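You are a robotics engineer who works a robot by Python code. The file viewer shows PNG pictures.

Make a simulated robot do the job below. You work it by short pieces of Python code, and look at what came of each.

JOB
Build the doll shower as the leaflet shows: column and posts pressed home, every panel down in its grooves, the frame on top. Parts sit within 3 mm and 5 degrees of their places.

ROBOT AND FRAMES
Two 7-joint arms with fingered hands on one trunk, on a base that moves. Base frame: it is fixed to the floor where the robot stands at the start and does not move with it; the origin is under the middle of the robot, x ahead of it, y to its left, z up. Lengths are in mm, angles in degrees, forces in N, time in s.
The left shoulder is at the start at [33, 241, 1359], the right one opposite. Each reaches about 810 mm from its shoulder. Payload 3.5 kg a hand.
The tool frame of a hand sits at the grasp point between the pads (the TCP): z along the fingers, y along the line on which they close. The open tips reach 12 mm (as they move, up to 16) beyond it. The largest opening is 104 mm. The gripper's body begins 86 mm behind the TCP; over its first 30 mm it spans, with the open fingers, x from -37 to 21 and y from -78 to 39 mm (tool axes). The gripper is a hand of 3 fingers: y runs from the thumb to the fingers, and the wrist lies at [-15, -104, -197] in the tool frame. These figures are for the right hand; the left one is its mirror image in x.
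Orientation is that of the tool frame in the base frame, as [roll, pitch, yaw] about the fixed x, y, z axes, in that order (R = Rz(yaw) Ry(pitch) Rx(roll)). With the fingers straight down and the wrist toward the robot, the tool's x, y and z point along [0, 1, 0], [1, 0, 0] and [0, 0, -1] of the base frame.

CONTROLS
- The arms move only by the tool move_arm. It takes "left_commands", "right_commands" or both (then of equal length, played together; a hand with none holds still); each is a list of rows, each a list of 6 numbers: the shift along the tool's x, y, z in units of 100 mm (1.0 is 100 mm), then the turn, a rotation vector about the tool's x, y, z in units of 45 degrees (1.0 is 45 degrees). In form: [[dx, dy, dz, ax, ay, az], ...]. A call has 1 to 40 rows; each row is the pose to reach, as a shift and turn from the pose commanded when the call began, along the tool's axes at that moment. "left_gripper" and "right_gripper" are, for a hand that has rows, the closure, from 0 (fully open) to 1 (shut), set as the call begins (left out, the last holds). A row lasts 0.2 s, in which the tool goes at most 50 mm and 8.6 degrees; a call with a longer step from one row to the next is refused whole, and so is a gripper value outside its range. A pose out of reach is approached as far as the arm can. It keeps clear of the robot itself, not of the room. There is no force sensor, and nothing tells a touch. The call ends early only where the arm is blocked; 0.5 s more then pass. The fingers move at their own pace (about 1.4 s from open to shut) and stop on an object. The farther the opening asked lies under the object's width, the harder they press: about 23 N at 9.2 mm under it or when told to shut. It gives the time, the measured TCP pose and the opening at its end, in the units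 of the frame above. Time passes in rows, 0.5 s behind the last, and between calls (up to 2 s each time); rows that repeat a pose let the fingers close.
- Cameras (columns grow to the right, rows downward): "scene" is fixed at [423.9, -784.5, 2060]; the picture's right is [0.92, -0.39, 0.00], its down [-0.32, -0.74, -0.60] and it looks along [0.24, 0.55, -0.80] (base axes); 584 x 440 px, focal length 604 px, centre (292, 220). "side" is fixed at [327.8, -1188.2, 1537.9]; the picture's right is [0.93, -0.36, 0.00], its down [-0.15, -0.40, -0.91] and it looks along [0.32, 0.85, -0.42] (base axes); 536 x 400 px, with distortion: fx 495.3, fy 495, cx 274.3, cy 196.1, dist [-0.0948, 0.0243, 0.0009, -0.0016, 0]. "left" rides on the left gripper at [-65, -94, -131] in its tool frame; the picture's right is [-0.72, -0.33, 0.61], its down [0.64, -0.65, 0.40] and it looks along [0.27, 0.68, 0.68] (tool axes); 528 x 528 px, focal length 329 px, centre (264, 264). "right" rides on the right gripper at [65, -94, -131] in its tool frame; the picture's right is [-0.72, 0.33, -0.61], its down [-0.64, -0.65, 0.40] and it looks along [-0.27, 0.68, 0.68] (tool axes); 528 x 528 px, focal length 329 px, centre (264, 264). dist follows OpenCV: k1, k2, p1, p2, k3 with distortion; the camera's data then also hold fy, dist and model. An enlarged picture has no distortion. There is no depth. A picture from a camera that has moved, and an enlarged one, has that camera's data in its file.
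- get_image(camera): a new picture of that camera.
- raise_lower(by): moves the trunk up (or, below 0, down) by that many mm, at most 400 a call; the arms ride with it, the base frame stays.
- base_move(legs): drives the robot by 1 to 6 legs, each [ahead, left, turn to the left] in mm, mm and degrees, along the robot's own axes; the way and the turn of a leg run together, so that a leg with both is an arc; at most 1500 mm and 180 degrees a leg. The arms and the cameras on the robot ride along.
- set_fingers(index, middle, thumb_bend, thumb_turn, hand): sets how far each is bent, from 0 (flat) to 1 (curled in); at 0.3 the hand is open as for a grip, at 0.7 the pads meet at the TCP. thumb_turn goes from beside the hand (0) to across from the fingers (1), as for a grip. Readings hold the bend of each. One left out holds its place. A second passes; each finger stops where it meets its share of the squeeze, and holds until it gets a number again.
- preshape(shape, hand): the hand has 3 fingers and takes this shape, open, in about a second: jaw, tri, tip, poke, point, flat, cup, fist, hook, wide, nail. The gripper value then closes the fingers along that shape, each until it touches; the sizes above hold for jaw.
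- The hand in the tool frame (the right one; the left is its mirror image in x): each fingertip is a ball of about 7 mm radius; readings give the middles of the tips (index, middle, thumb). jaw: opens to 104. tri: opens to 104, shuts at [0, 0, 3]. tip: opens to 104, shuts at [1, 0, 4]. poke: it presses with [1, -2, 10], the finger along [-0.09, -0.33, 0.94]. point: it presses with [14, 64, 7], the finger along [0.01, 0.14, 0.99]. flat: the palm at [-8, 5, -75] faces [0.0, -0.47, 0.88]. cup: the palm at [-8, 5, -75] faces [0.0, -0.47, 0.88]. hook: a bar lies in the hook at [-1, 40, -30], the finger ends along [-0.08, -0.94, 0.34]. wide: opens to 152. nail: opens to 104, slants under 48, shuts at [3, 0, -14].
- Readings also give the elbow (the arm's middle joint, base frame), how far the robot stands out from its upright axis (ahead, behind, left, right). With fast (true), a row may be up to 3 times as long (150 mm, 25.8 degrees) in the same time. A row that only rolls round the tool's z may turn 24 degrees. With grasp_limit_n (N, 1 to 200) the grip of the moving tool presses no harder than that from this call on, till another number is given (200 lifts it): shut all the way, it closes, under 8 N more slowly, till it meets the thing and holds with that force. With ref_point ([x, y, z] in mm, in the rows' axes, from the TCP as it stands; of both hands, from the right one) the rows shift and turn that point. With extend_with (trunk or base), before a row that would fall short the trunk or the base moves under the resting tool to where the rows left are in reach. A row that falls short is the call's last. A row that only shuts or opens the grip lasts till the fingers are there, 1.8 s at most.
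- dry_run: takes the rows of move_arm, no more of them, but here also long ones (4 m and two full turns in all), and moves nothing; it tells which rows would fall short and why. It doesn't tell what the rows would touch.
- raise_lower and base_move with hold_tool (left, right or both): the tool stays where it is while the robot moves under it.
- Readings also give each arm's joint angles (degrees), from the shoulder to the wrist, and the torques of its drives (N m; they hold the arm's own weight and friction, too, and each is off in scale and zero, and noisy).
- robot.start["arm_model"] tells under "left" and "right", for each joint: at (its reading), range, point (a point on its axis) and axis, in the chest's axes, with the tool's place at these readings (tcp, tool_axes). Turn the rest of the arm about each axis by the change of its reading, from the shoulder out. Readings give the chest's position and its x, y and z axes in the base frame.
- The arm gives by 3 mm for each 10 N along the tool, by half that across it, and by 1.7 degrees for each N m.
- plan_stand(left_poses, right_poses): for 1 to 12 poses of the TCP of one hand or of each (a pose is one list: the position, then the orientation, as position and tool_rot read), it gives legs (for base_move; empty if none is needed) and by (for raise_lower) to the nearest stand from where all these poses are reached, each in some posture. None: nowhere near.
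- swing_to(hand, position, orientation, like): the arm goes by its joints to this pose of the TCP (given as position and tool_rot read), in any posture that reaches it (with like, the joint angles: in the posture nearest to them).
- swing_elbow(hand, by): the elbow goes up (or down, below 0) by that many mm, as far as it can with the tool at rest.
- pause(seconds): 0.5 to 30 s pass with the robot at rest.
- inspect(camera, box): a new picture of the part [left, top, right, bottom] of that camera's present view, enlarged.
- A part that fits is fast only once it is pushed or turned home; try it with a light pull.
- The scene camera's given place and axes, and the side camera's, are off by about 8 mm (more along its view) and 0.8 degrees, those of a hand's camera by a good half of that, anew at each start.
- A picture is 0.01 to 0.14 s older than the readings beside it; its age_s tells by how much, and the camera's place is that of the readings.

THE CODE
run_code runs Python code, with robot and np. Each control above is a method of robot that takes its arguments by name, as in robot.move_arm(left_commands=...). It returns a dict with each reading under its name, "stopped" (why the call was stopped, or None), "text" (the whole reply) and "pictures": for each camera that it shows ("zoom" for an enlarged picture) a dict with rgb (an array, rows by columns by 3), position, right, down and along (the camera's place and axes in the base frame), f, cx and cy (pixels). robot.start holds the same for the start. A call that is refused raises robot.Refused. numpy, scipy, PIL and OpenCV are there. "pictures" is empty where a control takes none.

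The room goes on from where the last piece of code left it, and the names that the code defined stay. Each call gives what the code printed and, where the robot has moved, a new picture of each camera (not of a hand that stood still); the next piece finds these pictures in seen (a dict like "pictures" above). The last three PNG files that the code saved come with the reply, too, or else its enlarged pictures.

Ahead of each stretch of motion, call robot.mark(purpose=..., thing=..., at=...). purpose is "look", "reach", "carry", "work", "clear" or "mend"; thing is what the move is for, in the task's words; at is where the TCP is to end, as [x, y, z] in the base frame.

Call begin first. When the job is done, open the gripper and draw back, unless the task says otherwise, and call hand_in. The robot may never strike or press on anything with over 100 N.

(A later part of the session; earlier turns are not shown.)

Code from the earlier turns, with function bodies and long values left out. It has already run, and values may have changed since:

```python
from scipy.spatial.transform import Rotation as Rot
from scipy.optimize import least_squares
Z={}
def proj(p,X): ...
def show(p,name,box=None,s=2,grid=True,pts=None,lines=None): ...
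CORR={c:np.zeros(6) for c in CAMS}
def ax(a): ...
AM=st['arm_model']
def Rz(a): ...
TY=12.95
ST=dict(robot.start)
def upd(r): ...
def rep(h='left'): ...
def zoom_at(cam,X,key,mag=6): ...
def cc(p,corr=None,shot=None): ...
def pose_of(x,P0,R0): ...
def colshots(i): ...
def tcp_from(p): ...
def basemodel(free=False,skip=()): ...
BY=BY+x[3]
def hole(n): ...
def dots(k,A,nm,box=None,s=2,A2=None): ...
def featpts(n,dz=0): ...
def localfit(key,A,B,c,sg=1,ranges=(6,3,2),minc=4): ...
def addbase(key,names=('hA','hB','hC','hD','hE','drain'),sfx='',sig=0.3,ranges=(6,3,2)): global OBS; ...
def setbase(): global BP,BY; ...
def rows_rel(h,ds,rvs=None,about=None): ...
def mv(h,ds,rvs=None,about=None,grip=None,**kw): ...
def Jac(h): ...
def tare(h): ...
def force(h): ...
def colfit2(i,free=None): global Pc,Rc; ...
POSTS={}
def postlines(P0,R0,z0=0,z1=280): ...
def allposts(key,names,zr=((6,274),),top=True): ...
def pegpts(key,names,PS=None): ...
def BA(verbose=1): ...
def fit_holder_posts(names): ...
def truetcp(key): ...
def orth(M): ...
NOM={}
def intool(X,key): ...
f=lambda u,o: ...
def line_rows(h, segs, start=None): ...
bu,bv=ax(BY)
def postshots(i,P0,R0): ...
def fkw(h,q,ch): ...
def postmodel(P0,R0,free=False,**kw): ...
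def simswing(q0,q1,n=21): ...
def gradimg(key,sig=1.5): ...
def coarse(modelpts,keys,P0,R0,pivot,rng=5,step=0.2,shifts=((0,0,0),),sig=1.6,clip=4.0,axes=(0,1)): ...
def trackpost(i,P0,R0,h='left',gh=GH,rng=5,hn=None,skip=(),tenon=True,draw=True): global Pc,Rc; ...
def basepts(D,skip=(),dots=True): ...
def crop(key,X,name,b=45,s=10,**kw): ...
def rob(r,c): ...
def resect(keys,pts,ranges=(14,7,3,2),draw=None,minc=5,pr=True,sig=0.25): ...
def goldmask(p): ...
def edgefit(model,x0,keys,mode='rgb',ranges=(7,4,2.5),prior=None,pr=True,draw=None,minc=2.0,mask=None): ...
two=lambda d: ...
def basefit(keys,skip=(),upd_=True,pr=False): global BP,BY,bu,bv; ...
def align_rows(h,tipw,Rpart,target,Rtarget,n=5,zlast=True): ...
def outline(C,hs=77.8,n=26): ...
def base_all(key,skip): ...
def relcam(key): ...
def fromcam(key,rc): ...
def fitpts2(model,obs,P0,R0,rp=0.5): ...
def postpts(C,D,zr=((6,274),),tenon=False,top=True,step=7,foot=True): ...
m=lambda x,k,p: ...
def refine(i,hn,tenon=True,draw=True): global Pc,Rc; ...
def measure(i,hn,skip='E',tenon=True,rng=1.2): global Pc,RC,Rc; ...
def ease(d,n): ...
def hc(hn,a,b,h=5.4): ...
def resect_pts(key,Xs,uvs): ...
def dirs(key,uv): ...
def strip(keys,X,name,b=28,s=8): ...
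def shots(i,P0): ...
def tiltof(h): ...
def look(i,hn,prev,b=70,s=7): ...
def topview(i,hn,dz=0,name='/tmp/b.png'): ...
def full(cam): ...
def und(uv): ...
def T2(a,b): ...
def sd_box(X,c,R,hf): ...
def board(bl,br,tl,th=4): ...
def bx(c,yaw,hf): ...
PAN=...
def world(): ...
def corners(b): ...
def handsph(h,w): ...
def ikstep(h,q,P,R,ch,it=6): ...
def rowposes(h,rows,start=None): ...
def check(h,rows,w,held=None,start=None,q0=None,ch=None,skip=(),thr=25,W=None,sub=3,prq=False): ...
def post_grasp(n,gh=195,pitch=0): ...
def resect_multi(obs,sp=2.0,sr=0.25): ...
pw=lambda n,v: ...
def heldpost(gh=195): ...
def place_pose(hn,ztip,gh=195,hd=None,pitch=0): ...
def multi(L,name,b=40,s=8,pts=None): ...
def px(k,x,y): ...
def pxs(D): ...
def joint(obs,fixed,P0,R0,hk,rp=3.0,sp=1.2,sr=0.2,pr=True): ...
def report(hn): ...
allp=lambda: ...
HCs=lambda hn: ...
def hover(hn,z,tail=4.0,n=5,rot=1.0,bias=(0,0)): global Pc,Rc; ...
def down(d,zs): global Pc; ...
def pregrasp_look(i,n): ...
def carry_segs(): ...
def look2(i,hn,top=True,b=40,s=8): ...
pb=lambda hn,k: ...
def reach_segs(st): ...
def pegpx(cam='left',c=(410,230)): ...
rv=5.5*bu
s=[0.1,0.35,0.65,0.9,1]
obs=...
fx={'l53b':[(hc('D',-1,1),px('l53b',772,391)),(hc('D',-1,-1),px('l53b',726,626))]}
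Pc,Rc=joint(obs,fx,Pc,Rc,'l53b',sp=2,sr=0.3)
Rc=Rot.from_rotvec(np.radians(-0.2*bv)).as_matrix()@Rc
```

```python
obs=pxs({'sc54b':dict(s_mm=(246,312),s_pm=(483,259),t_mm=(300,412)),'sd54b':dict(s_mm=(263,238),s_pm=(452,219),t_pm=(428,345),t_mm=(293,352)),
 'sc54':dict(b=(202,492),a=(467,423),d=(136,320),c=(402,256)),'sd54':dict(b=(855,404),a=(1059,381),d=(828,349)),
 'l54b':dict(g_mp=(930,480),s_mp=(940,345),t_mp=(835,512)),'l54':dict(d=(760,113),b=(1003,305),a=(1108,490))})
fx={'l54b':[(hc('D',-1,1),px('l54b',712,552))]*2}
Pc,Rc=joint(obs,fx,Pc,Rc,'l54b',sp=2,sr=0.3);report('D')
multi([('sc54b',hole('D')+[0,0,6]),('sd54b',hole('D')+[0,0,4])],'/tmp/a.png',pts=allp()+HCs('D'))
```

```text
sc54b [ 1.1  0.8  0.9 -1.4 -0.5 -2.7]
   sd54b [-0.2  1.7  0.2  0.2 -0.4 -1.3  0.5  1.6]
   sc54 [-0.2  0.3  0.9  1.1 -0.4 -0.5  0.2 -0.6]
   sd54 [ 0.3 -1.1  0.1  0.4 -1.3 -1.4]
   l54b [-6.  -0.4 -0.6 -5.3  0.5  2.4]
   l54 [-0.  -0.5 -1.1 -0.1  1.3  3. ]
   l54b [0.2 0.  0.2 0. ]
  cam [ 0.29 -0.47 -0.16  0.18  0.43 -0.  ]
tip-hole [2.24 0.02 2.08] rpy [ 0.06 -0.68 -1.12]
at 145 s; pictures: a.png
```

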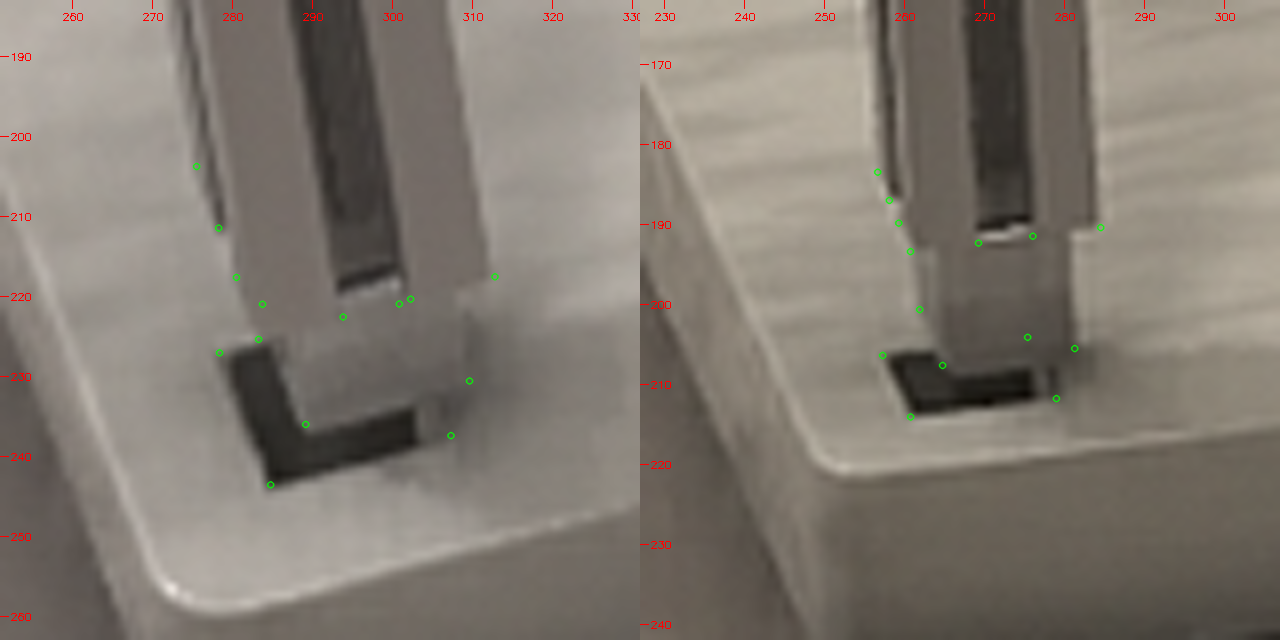

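```python
d=Rz(BY)@np.array([-2.0,0,0.]);mv('left',[d*a-[0,0,z] for a,z in ((0.5,0.2),(1,0.7),(1,1.7))]);Pc=Pc+d-[0,0,1.7];rep();force('left');look2(55,'D',top=False)
multi([('sd55b',hole('D')+[0,0,6])],'/tmp/b.png')
```

```text
t 145.4 left [673.1, 322.5, 1006.6] [36.7, 87.0, 35.3] w 6.1 
  q [-21.4, -1.3, 15.5, 129.6, -63.2, -24.7, 156.2] tq [0.67, 1.21, 1.08, 5.31, -0.72, 0.5, 0.05] elbow [201.4, 156.2, 948.1] 
  tips [[-5.8, 8.0, 4.1], [11.7, 8.2, 3.9], [1.0, -16.1, 2.5]] base [258.5, -81.6, -0.5] chest [298.5, -82.6, 1228.7] [0.109, -0.0007, 0.994]
  force on the world ~ [-4.3 -1.8 -0.4] res [ 0.4 -0.6 -0.3  0.1  0.1 -0.1  0. ]
at 145 s; pictures: scene, side, a.png, b.png
```

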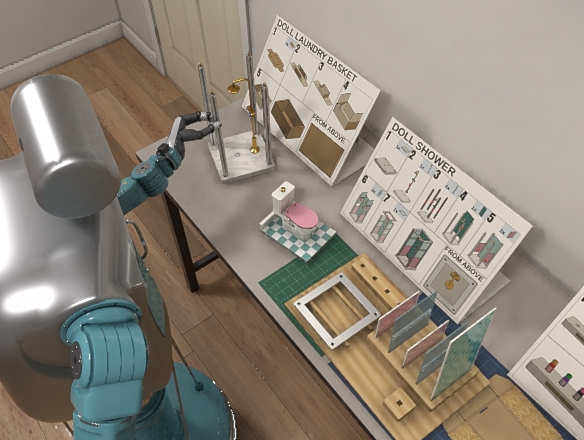

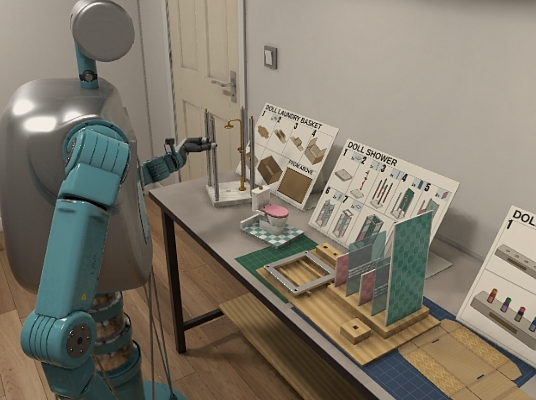

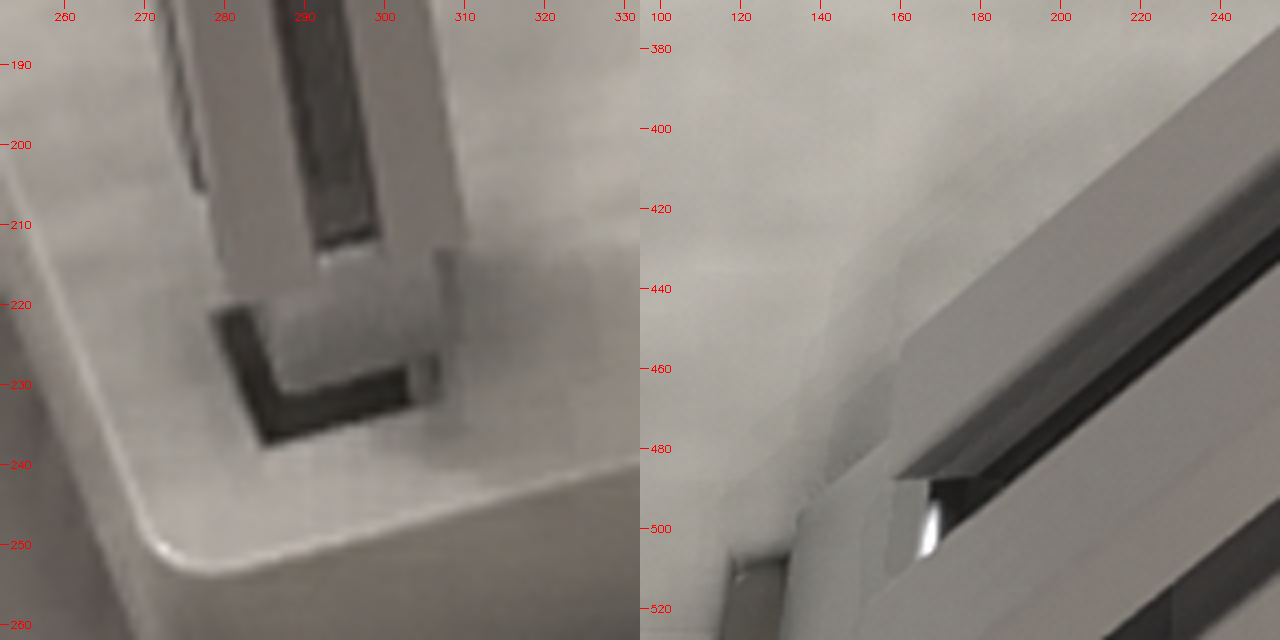

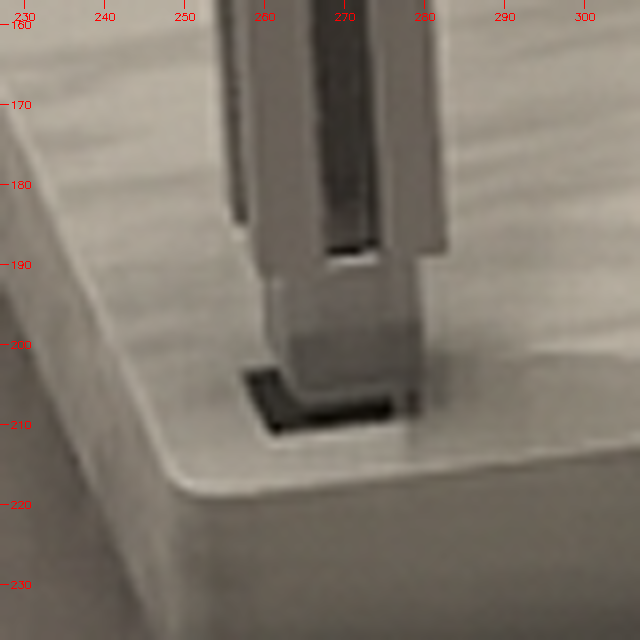

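```python
tare('left')
d=Rz(BY)@np.array([-1.1,-0.7,0.]);mv('left',[d*a-[0,0,z] for a,z in ((0.6,0.2),(1,0.8),(1,2),(1,3.5),(1,4.5))]);Pc=Pc+d-[0,0,4.5];rep();force('left');look2(56,'D',top=False)
multi([('sd56b',hole('D')+[0,0,6])],'/tmp/b.png');topview(56,'D',dz=8,name='/tmp/c.png')
```

```text
t 146.7 left [671.3, 321.1, 1002.6] [36.7, 87.0, 35.4] w 6.1 
  q [-21.8, -1.3, 15.2, 129.0, -65.4, -24.5, 158.6] tq [1.47, 1.31, 1.09, 5.34, -0.68, 0.46, 0.0] elbow [200.4, 161.9, 946.7] 
  tips [[-5.8, 8.0, 4.1], [11.7, 8.2, 3.9], [1.0, -16.1, 2.5]] base [258.5, -81.6, -0.5] chest [298.4, -81.9, 1230.3] [0.1085, -0.0005, 0.9941]
  force on the world ~ [2.6 1.2 0.3] res [ 0.1 -0.2 -0.1  0.1  0.  -0.1 -0. ]
at 147 s; pictures: scene, left, side, a.png, b.png, c.png
```

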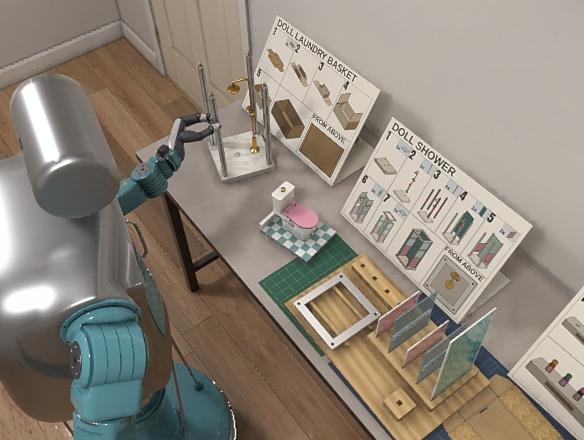

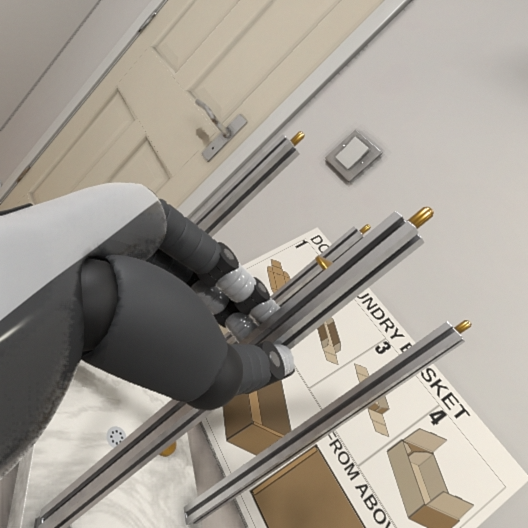

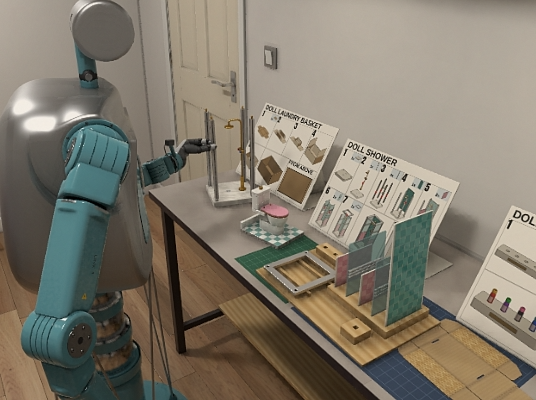

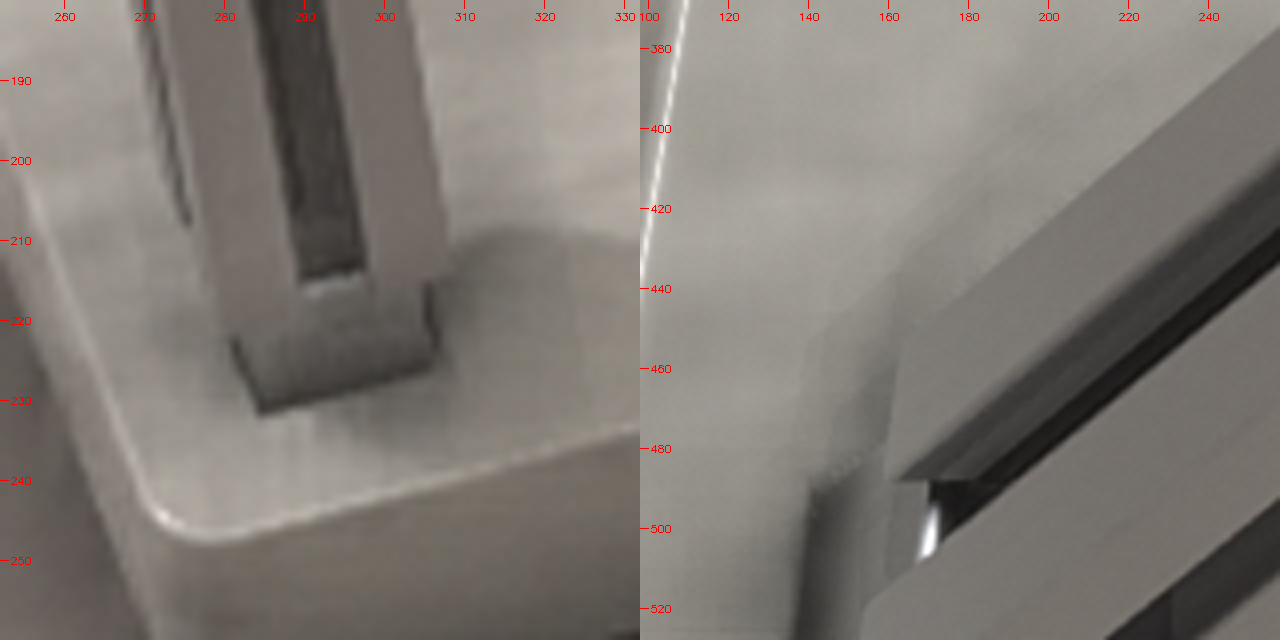

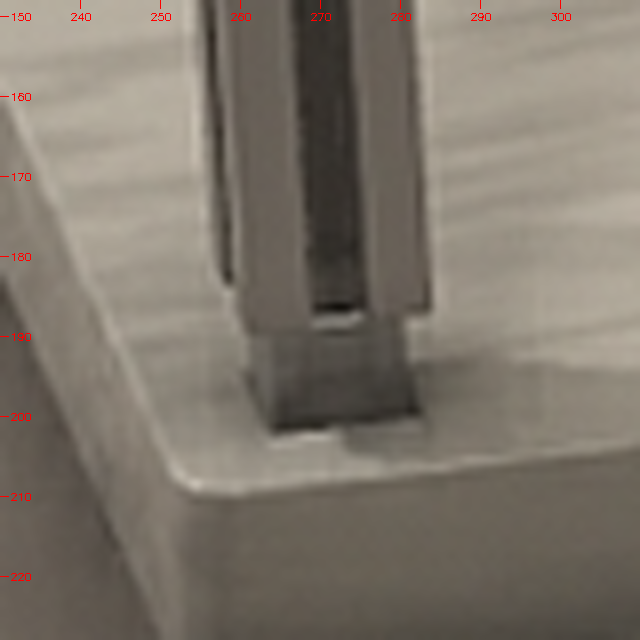

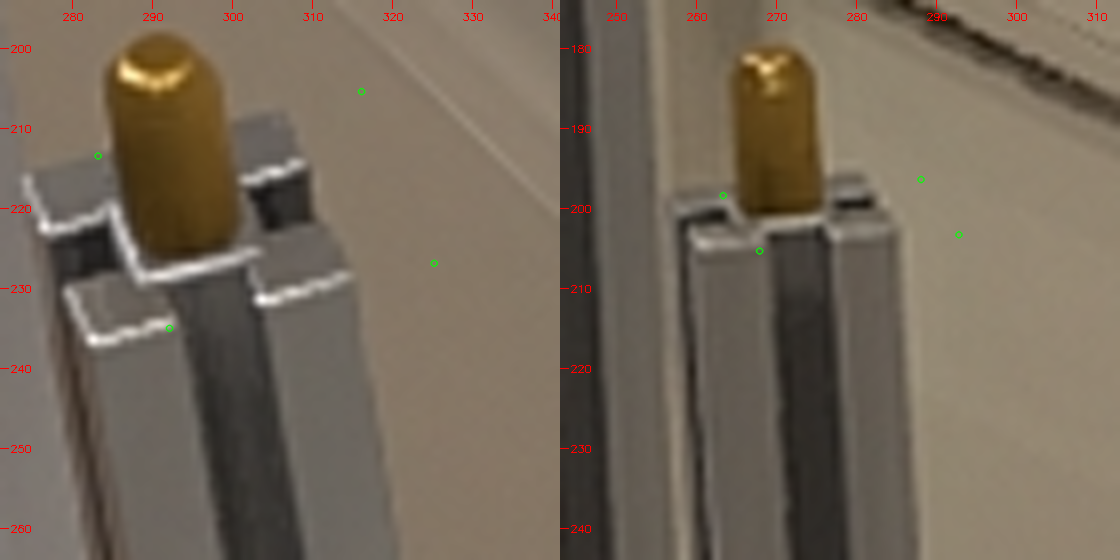

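```python
robot.mark(purpose='work',thing='post',at=[675,321,993])
tare('left')
mv('left',[Rz(BY)@[x,0,-z] for x,z in ((1.5,1.5),(3.2,3.5),(3.6,6),(3.6,9),(3.6,12),(3.6,15),(3.6,17),(3.6,18))],grasp_limit_n=22);rep();force('left')
Pc=hole('D');Rc=Rz(BY);look2(57,'D',top=False);topview(57,'D')
```

```text
t 148.5 left [674.9, 321.6, 990.8] [33.2, 86.4, 31.8] w 3.9 
  q [-21.5, 0.0, 14.0, 125.6, -73.2, -24.9, 167.3] tq [-3.85, -0.52, 0.05, -1.26, 0.46, -0.42, -0.63] elbow [202.1, 166.8, 949.1] 
  tips [[-8.1, 7.1, 4.9], [10.2, 7.6, 4.0], [-2.0, -15.2, 3.0]] base [258.5, -81.6, -0.5] chest [296.5, -84.1, 1231.7] [0.1077, -0.0013, 0.9942]
  force on the world ~ [ -1.1   0.1 -14. ] res [-0.1  0.3 -0.2  0.2  0.3 -0.1 -0.2]
at 148 s; pictures: scene, left, side, a.png, b.png
```

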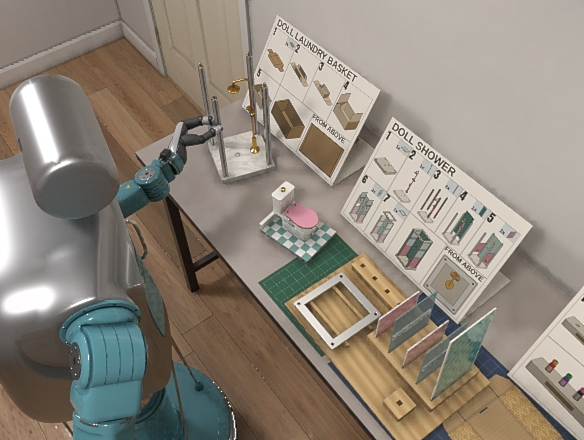

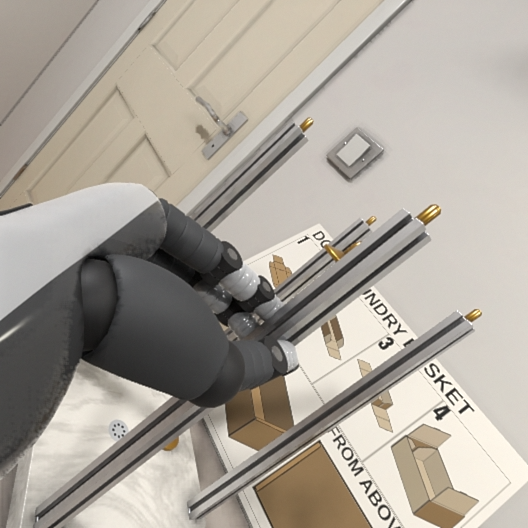

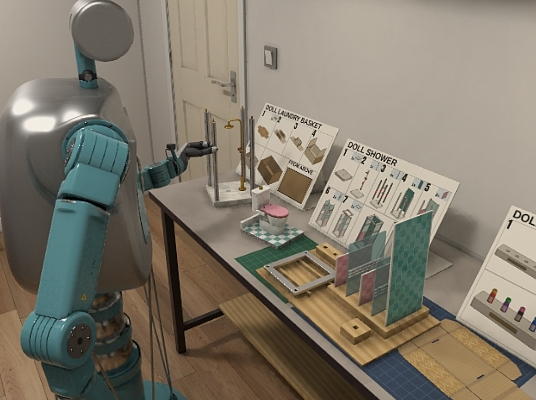

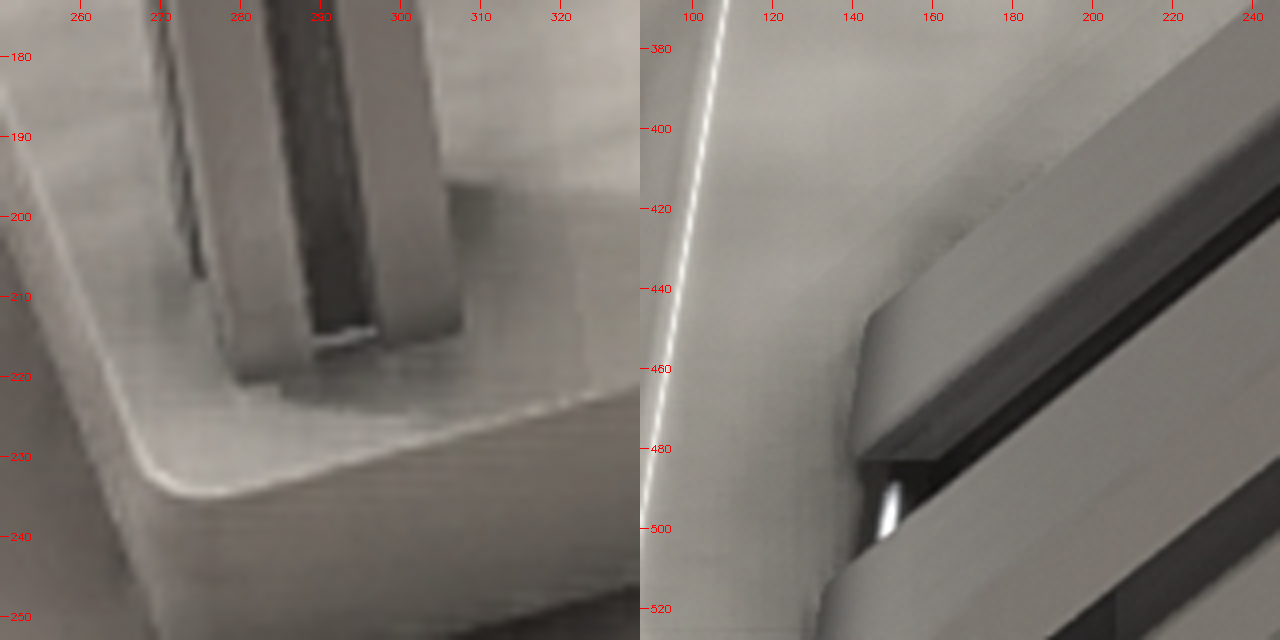

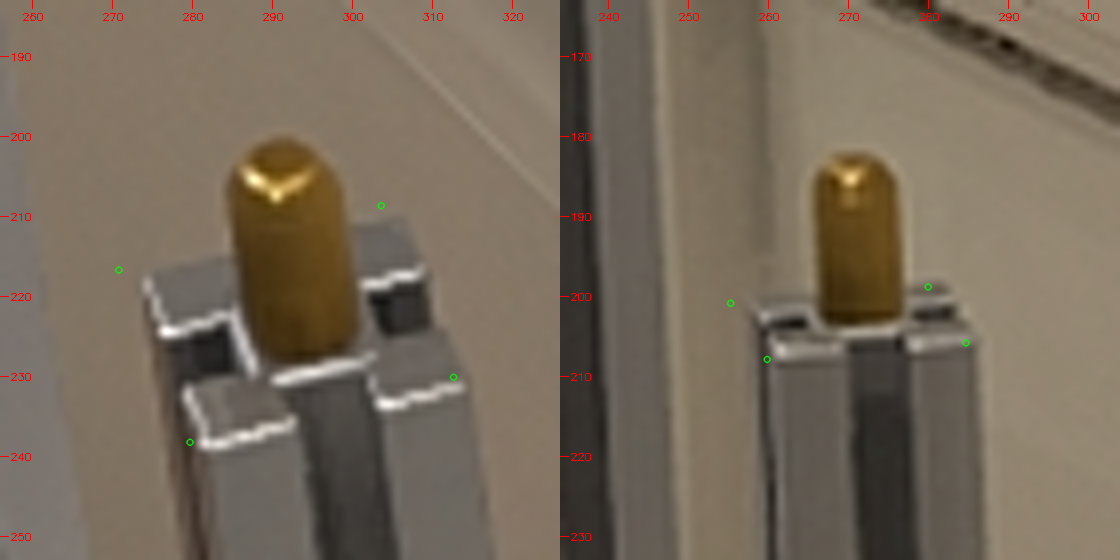

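```python
mv('left',[[0,0,z] for z in (3,7,10.5,12.5)]);rep();force('left')
look2(58,'D',top=False);topview(58,'D')
```

```text
t 149.7 left [675.3, 321.6, 994.5] [35.9, 87.3, 34.8] w 3.9 
  q [-21.7, 0.9, 13.2, 127.2, -69.0, -26.9, 163.2] tq [3.09, 3.34, 1.51, 7.68, -1.09, 0.8, 0.08] elbow [203.5, 169.0, 949.7] 
  tips [[-7.2, 6.4, 4.3], [10.2, 7.6, 4.0], [-0.4, -14.8, 3.1]] base [258.5, -81.6, -0.5] chest [298.2, -81.6, 1229.5] [0.109, -0.0003, 0.994]
  force on the world ~ [1.3 0.5 5. ] res [-0.5  1.2 -0.  -0.  -0.1  0.  -0.1]
at 150 s; pictures: scene, left, side, a.png, b.png
```

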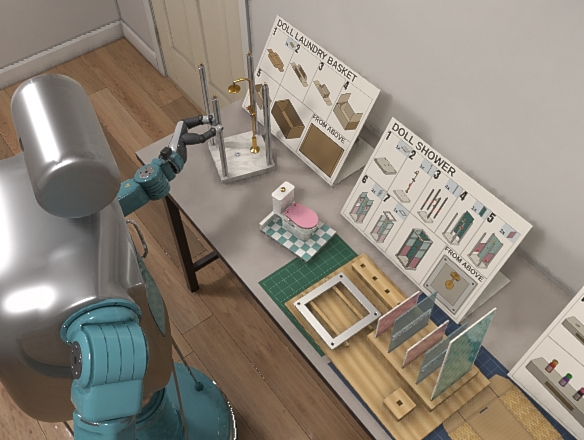

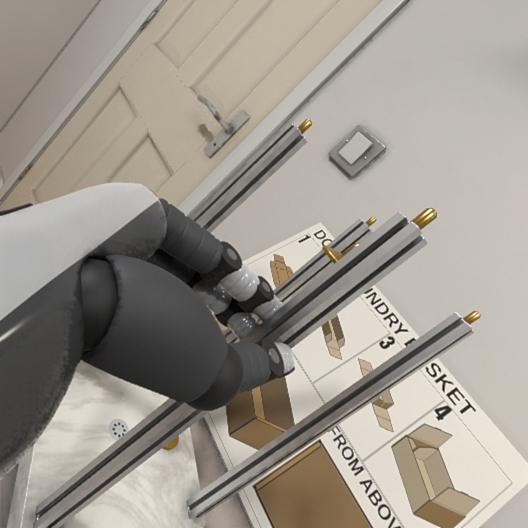

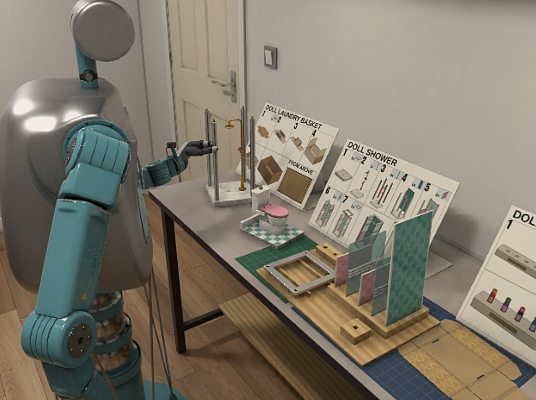

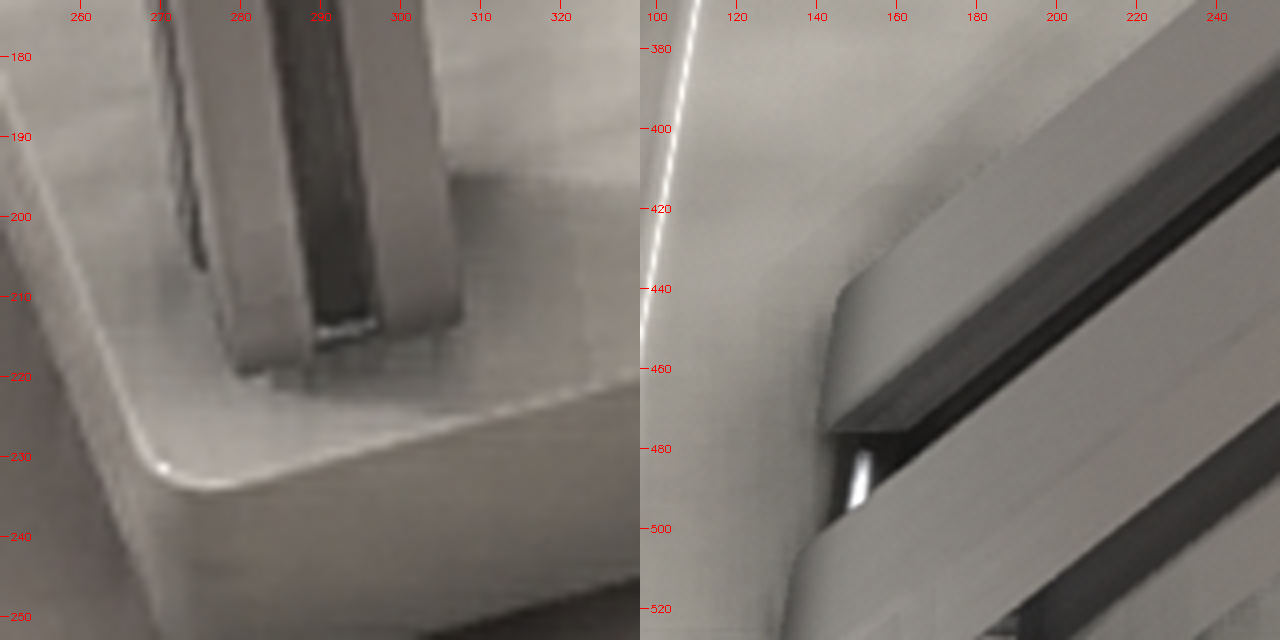

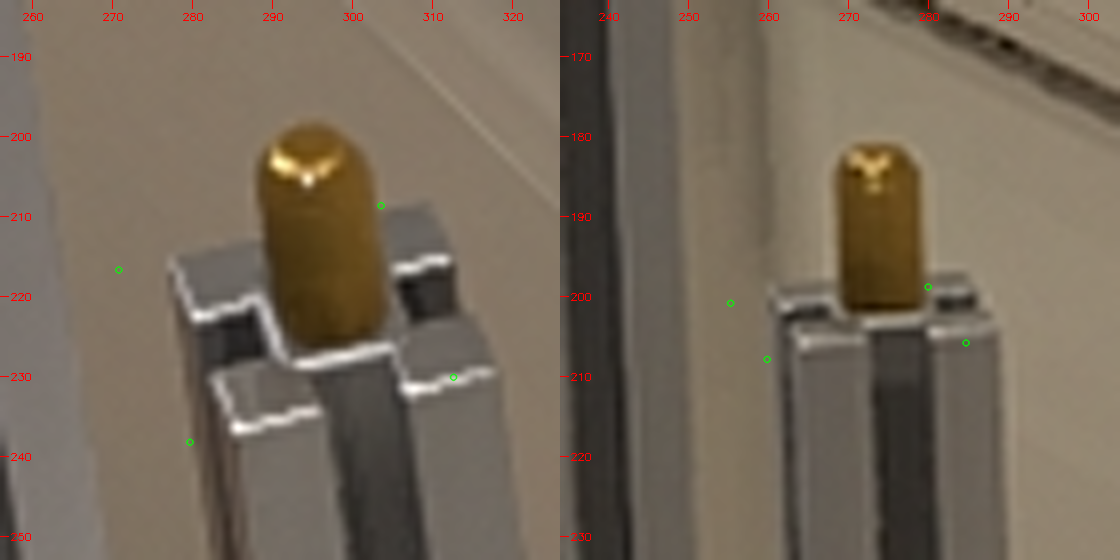

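```python
PLACED=['A','B','C','D']
zoom_at('scene',[885,-300,880],'sp1',5);zoom_at('scene',[905,-385,880],'sp2',5);zoom_at('scene',[920,-440,990],'sp3',4)
zoom_at('side',[885,-300,890],'dp1',6);zoom_at('side',[905,-385,880],'dp2',5);zoom_at('side',[920,-440,940],'dp3',3)
show(Z['sp1'],'/tmp/a.png',s=2);show(Z['sp2'],'/tmp/b.png',s=2);show(Z['sp3'],'/tmp/c.png',s=2)
```

```text
at 150 s; pictures: a.png, b.png, c.png
```

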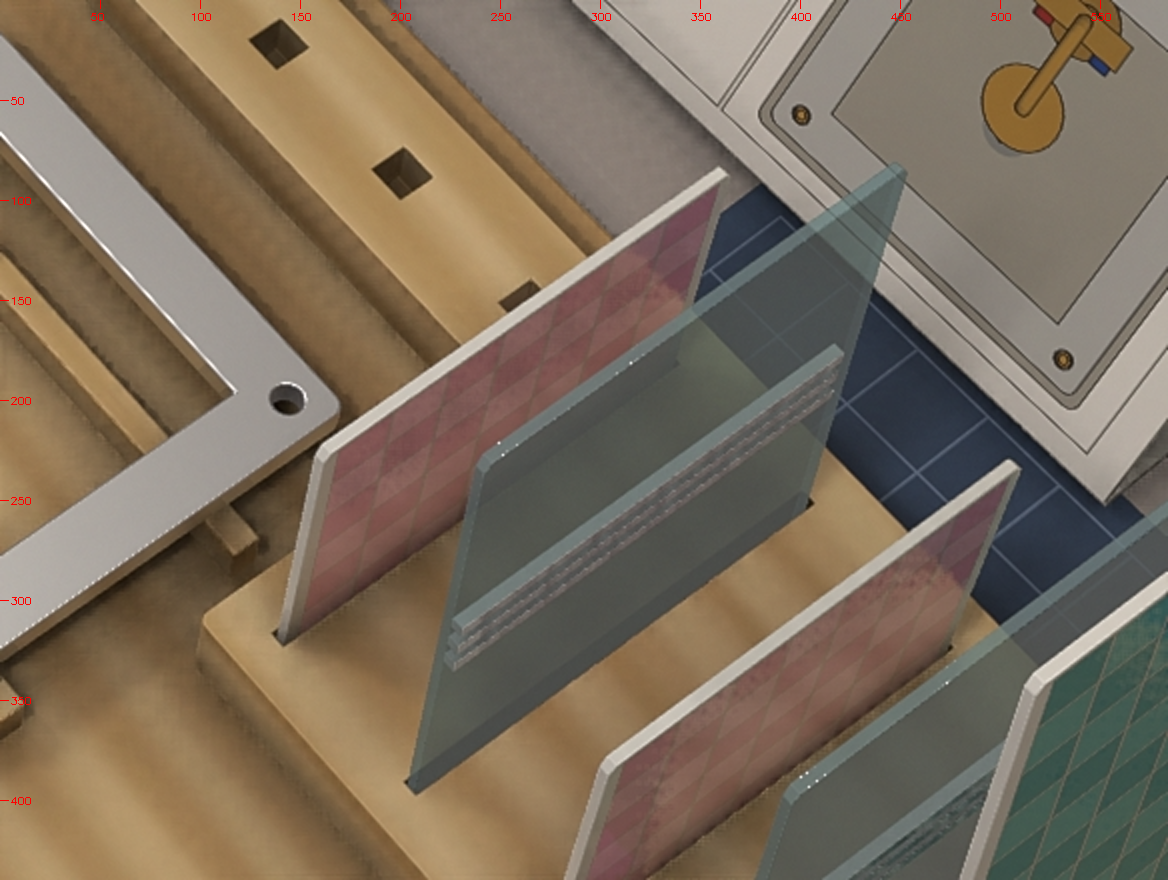

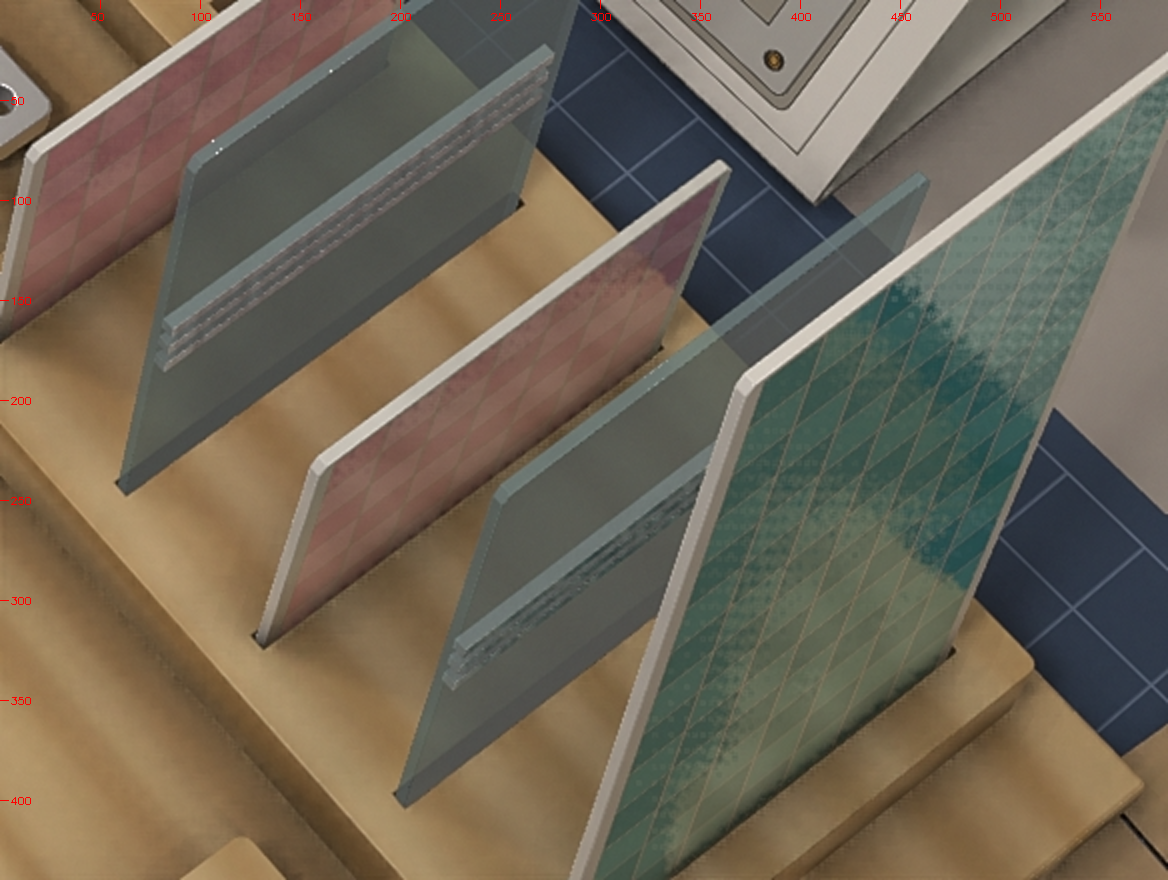

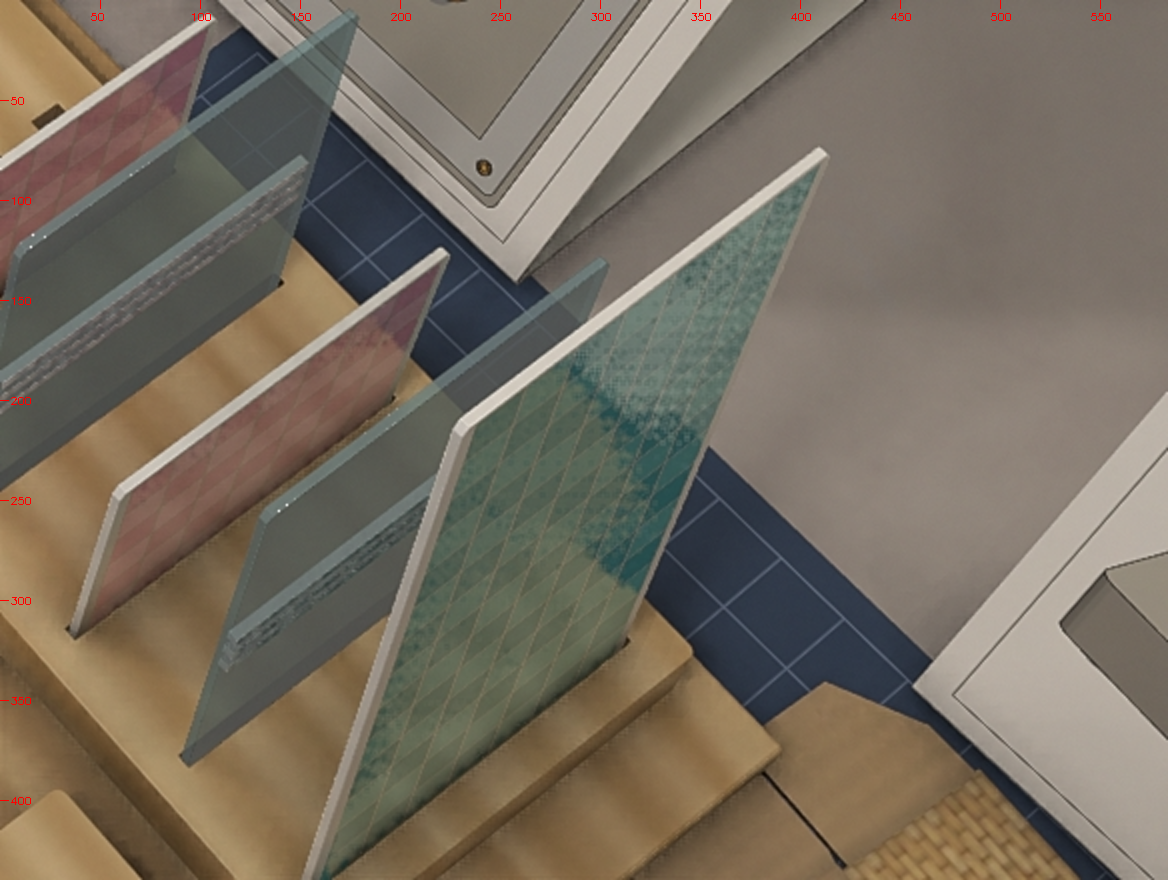

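```python
show(Z['dp1'],'/tmp/a.png',s=2);show(Z['dp2'],'/tmp/b.png',s=2);show(Z['dp3'],'/tmp/c.png',s=2)
```

```text
at 150 s; pictures: a.png, b.png, c.png
```

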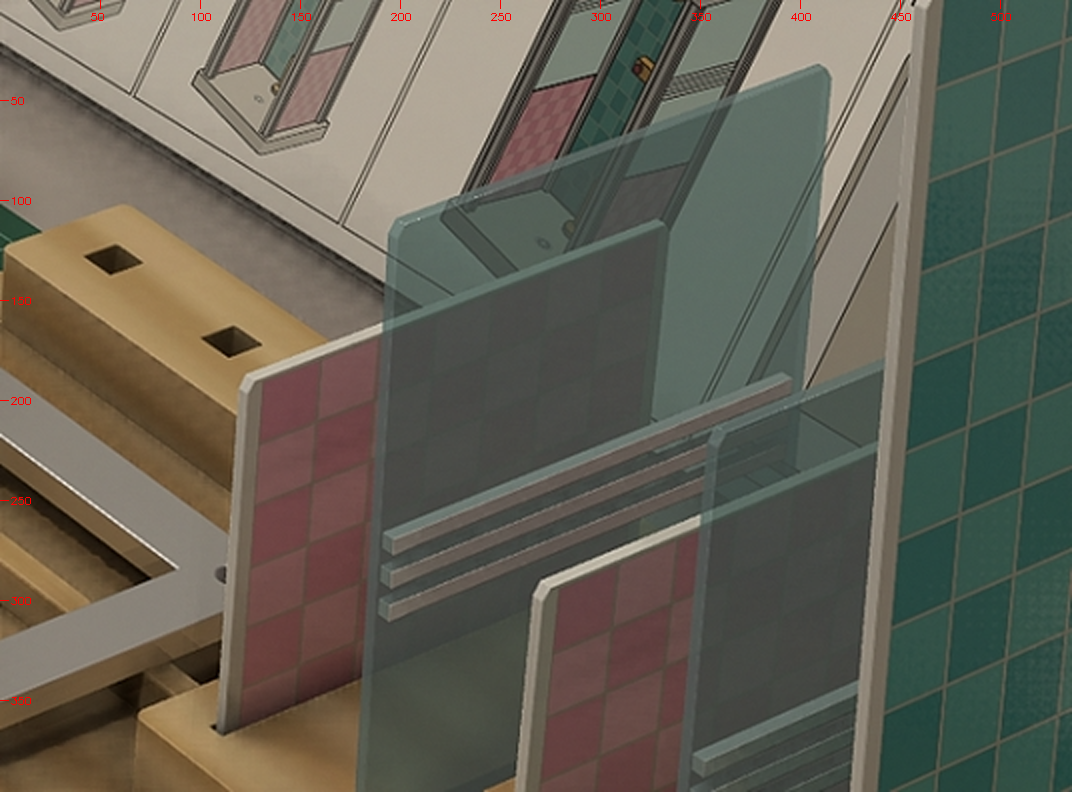

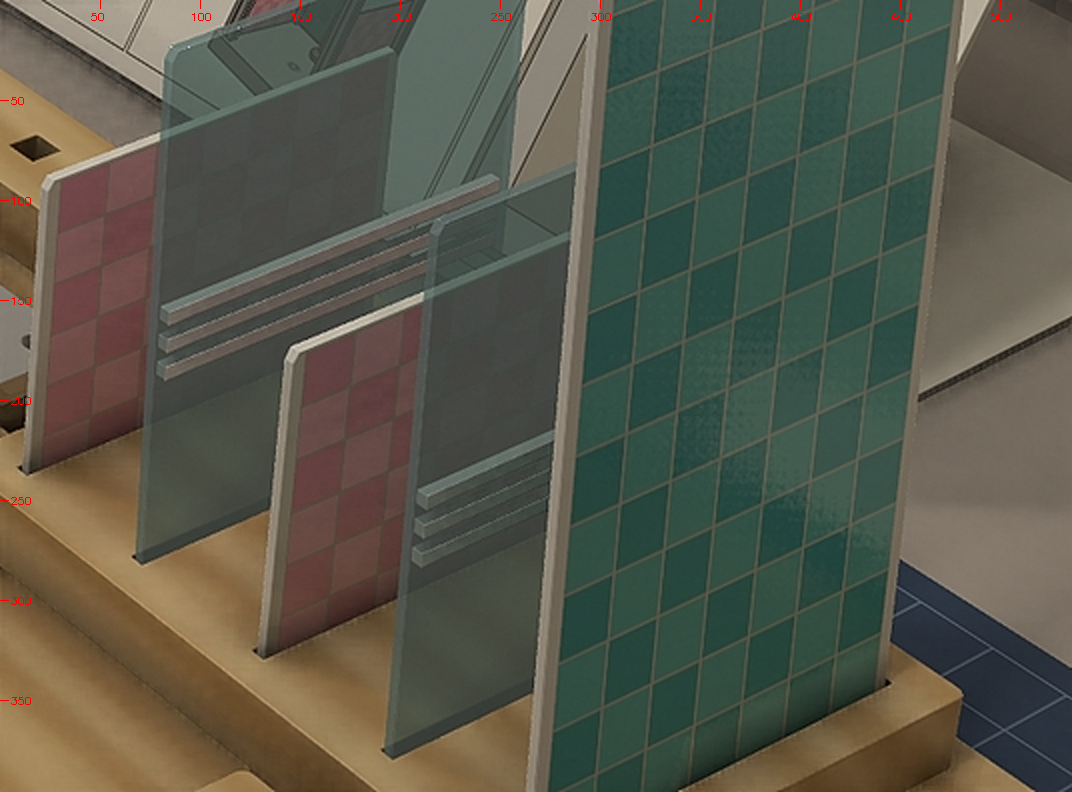

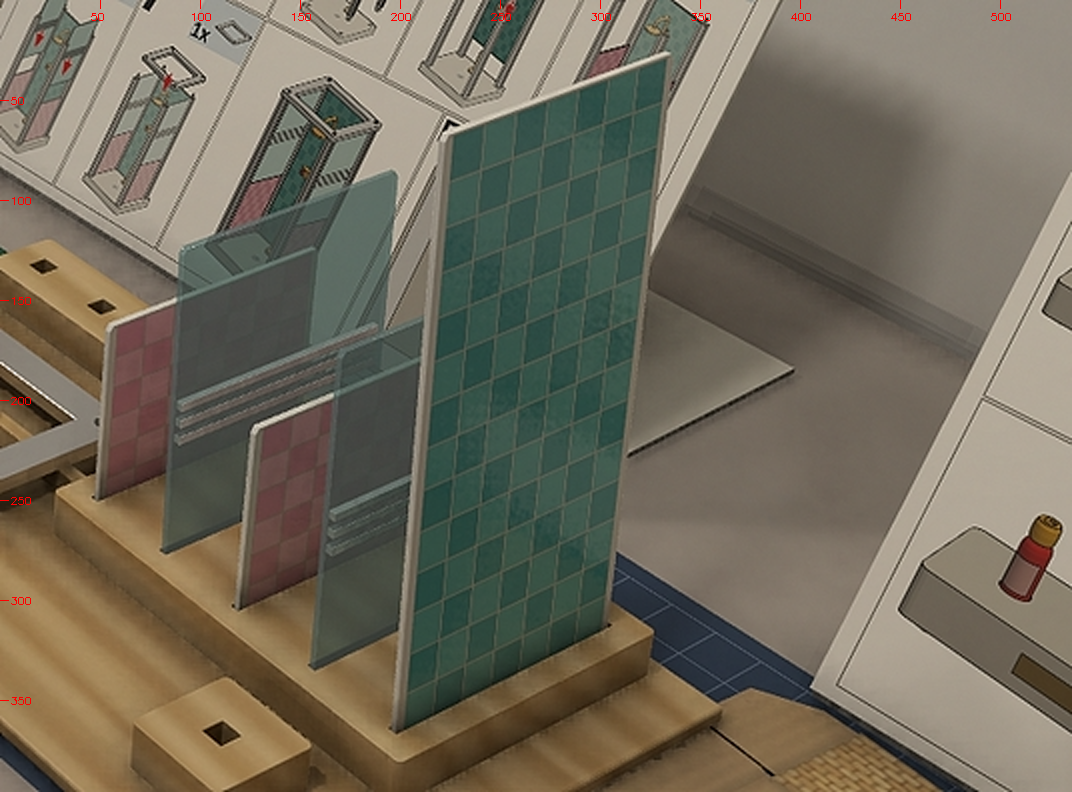

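```python
PO={'pink1':{'sp1':dict(tf=(322,450),tb=(721,171),sf=(283,641)),'dp1':dict(tf=(248,375),tb=(659,222),sf=(221,731))},
'glass1':{'sp1':dict(tf=(485,457),tb=(898,167),sf=(415,789)),'dp1':dict(tf=(398,220),tb=(820,67)),'dp2':dict(sf=(139,560))},
'pink2':{'sp2':dict(tf=(318,461),tb=(723,164),sf=(262,644)),'dp1':dict(tf=(543,581)),'dp2':dict(sf=(263,654),tf=(294,348))},
'glass2':{'sp2':dict(tf=(503,489),tb=(921,176),sf=(402,803)),'dp1':dict(tf=(717,429)),'dp2':dict(sf=(390,754))},
'green':{'sp3':dict(tf=(462,422),tb=(821,151)),'dp3':dict(tf=(448,131),tb=(667,53),sf=(398,730))}}
tu,tv=ax(TY);PNL={}
for n,ob in PO.items():
    def mdl(x):
        S=tu*x[0]+tv*x[1]+[0,0,810];R=Rz(TY)@Rot.from_euler('x',x[2],degrees=True).as_matrix()
        return S,R,dict(tf=S+R@[-x[4],0,x[3]],tb=S+R@[x[4],0,x[3]],sf=S+R@[-60,0,0])
    def res(x):
        M=mdl(x)[2];r=[]
        for k,d in ob.items():
            p=cc(Z[k])
            for m,uv in d.items(): r+=list((proj(p,M[m])[0]-np.array(uv)/2)*np.linalg.norm(M[m]-p['position'])/p['f'])
        return np.r_[r,(x[4]-58)/1.0]
    c,H=PAN[n];s=least_squares(res,[c@tu,c@tv,0,H-12,58]);S,R,M=mdl(s.x);PNL[n]=dict(S=S,R=R,h=s.x[3],top=(M['tf']+M['tb'])/2)
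    print(n,s.x.round(2),'top',PNL[n]['top'].round(1),'tv of top',(PNL[n]['top']@tv).round(1),'res',np.abs(res(s.x)).max().round(2))
print([round(POSTS[k][0]@tv,1) for k in POSTS],[round(POSTS[k][0]@tu,1) for k in POSTS])
print(CORR,NOM['right'])
print(ST['right_position'],ST['right_tool_rot'],ST['right_joint angles'],ST['trunk travel left (down, up)'],AM['right']['range'])
```

```text
pink1 [ 798.07 -465.52   -0.85   87.92   58.07] top [ 881.8 -273.6  897.9] tv of top -464.2 res 0.54
glass1 [ 798.06 -510.19   -1.98  146.01   57.87] top [ 891.  -313.5  955.9] tv of top -505.1 res 0.43
pink2 [ 798.08 -555.4    -0.83   88.35   58.05] top [ 902.  -361.2  898.3] tv of top -554.1 res 0.59
glass2 [ 797.85 -600.12   -1.97  146.05   57.95] top [ 910.9 -401.2  956. ] tv of top -595.1 res 0.34
green [ 798.52 -645.85   -3.16  256.13   57.65] top [ 919.8 -436.7 1065.7] tv of top -631.7 res 0.89
[np.float64(-300.2), np.float64(-345.1), np.float64(-390.0), np.float64(-434.9)] [np.float64(841.3), np.float64(841.4), np.float64(841.3), np.float64(841.1)]
{'scene': array([ 1.73, -0.74, -1.24,  0.62, -0.7 ,  0.34]), 'side': array([-2.27, -4.46, -5.01, -0.2 , -0.29, -0.39]), 'left': array([ 1.26, -2.75,  3.59, -0.32,  0.17,  0.08]), 'right': array([ 2.47,  0.7 , -1.07,  0.  , -0.19,  0.27])} (array([  65.,  -94., -131.]), array([[-0.72,  0.33, -0.61],
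       [-0.64, -0.65,  0.4 ],
       [-0.27,  0.68,  0.68]]))
[324.4, -389.7, 512.4] [-130.8, -6.1, -13.7] [-22.1, 34.9, -38.0, 60.1, -116.2, 6.6, -90.0] [-324.0, 430.0] [[-66.0, 170.0], [-23.0, 147.0], [-147.0, 147.0], [2.0, 144.0], [-164.0, 164.0], [-115.0, 115.0], [-172.0, 172.0]]
at 150 s; pictures: none, as the robot has not moved
```

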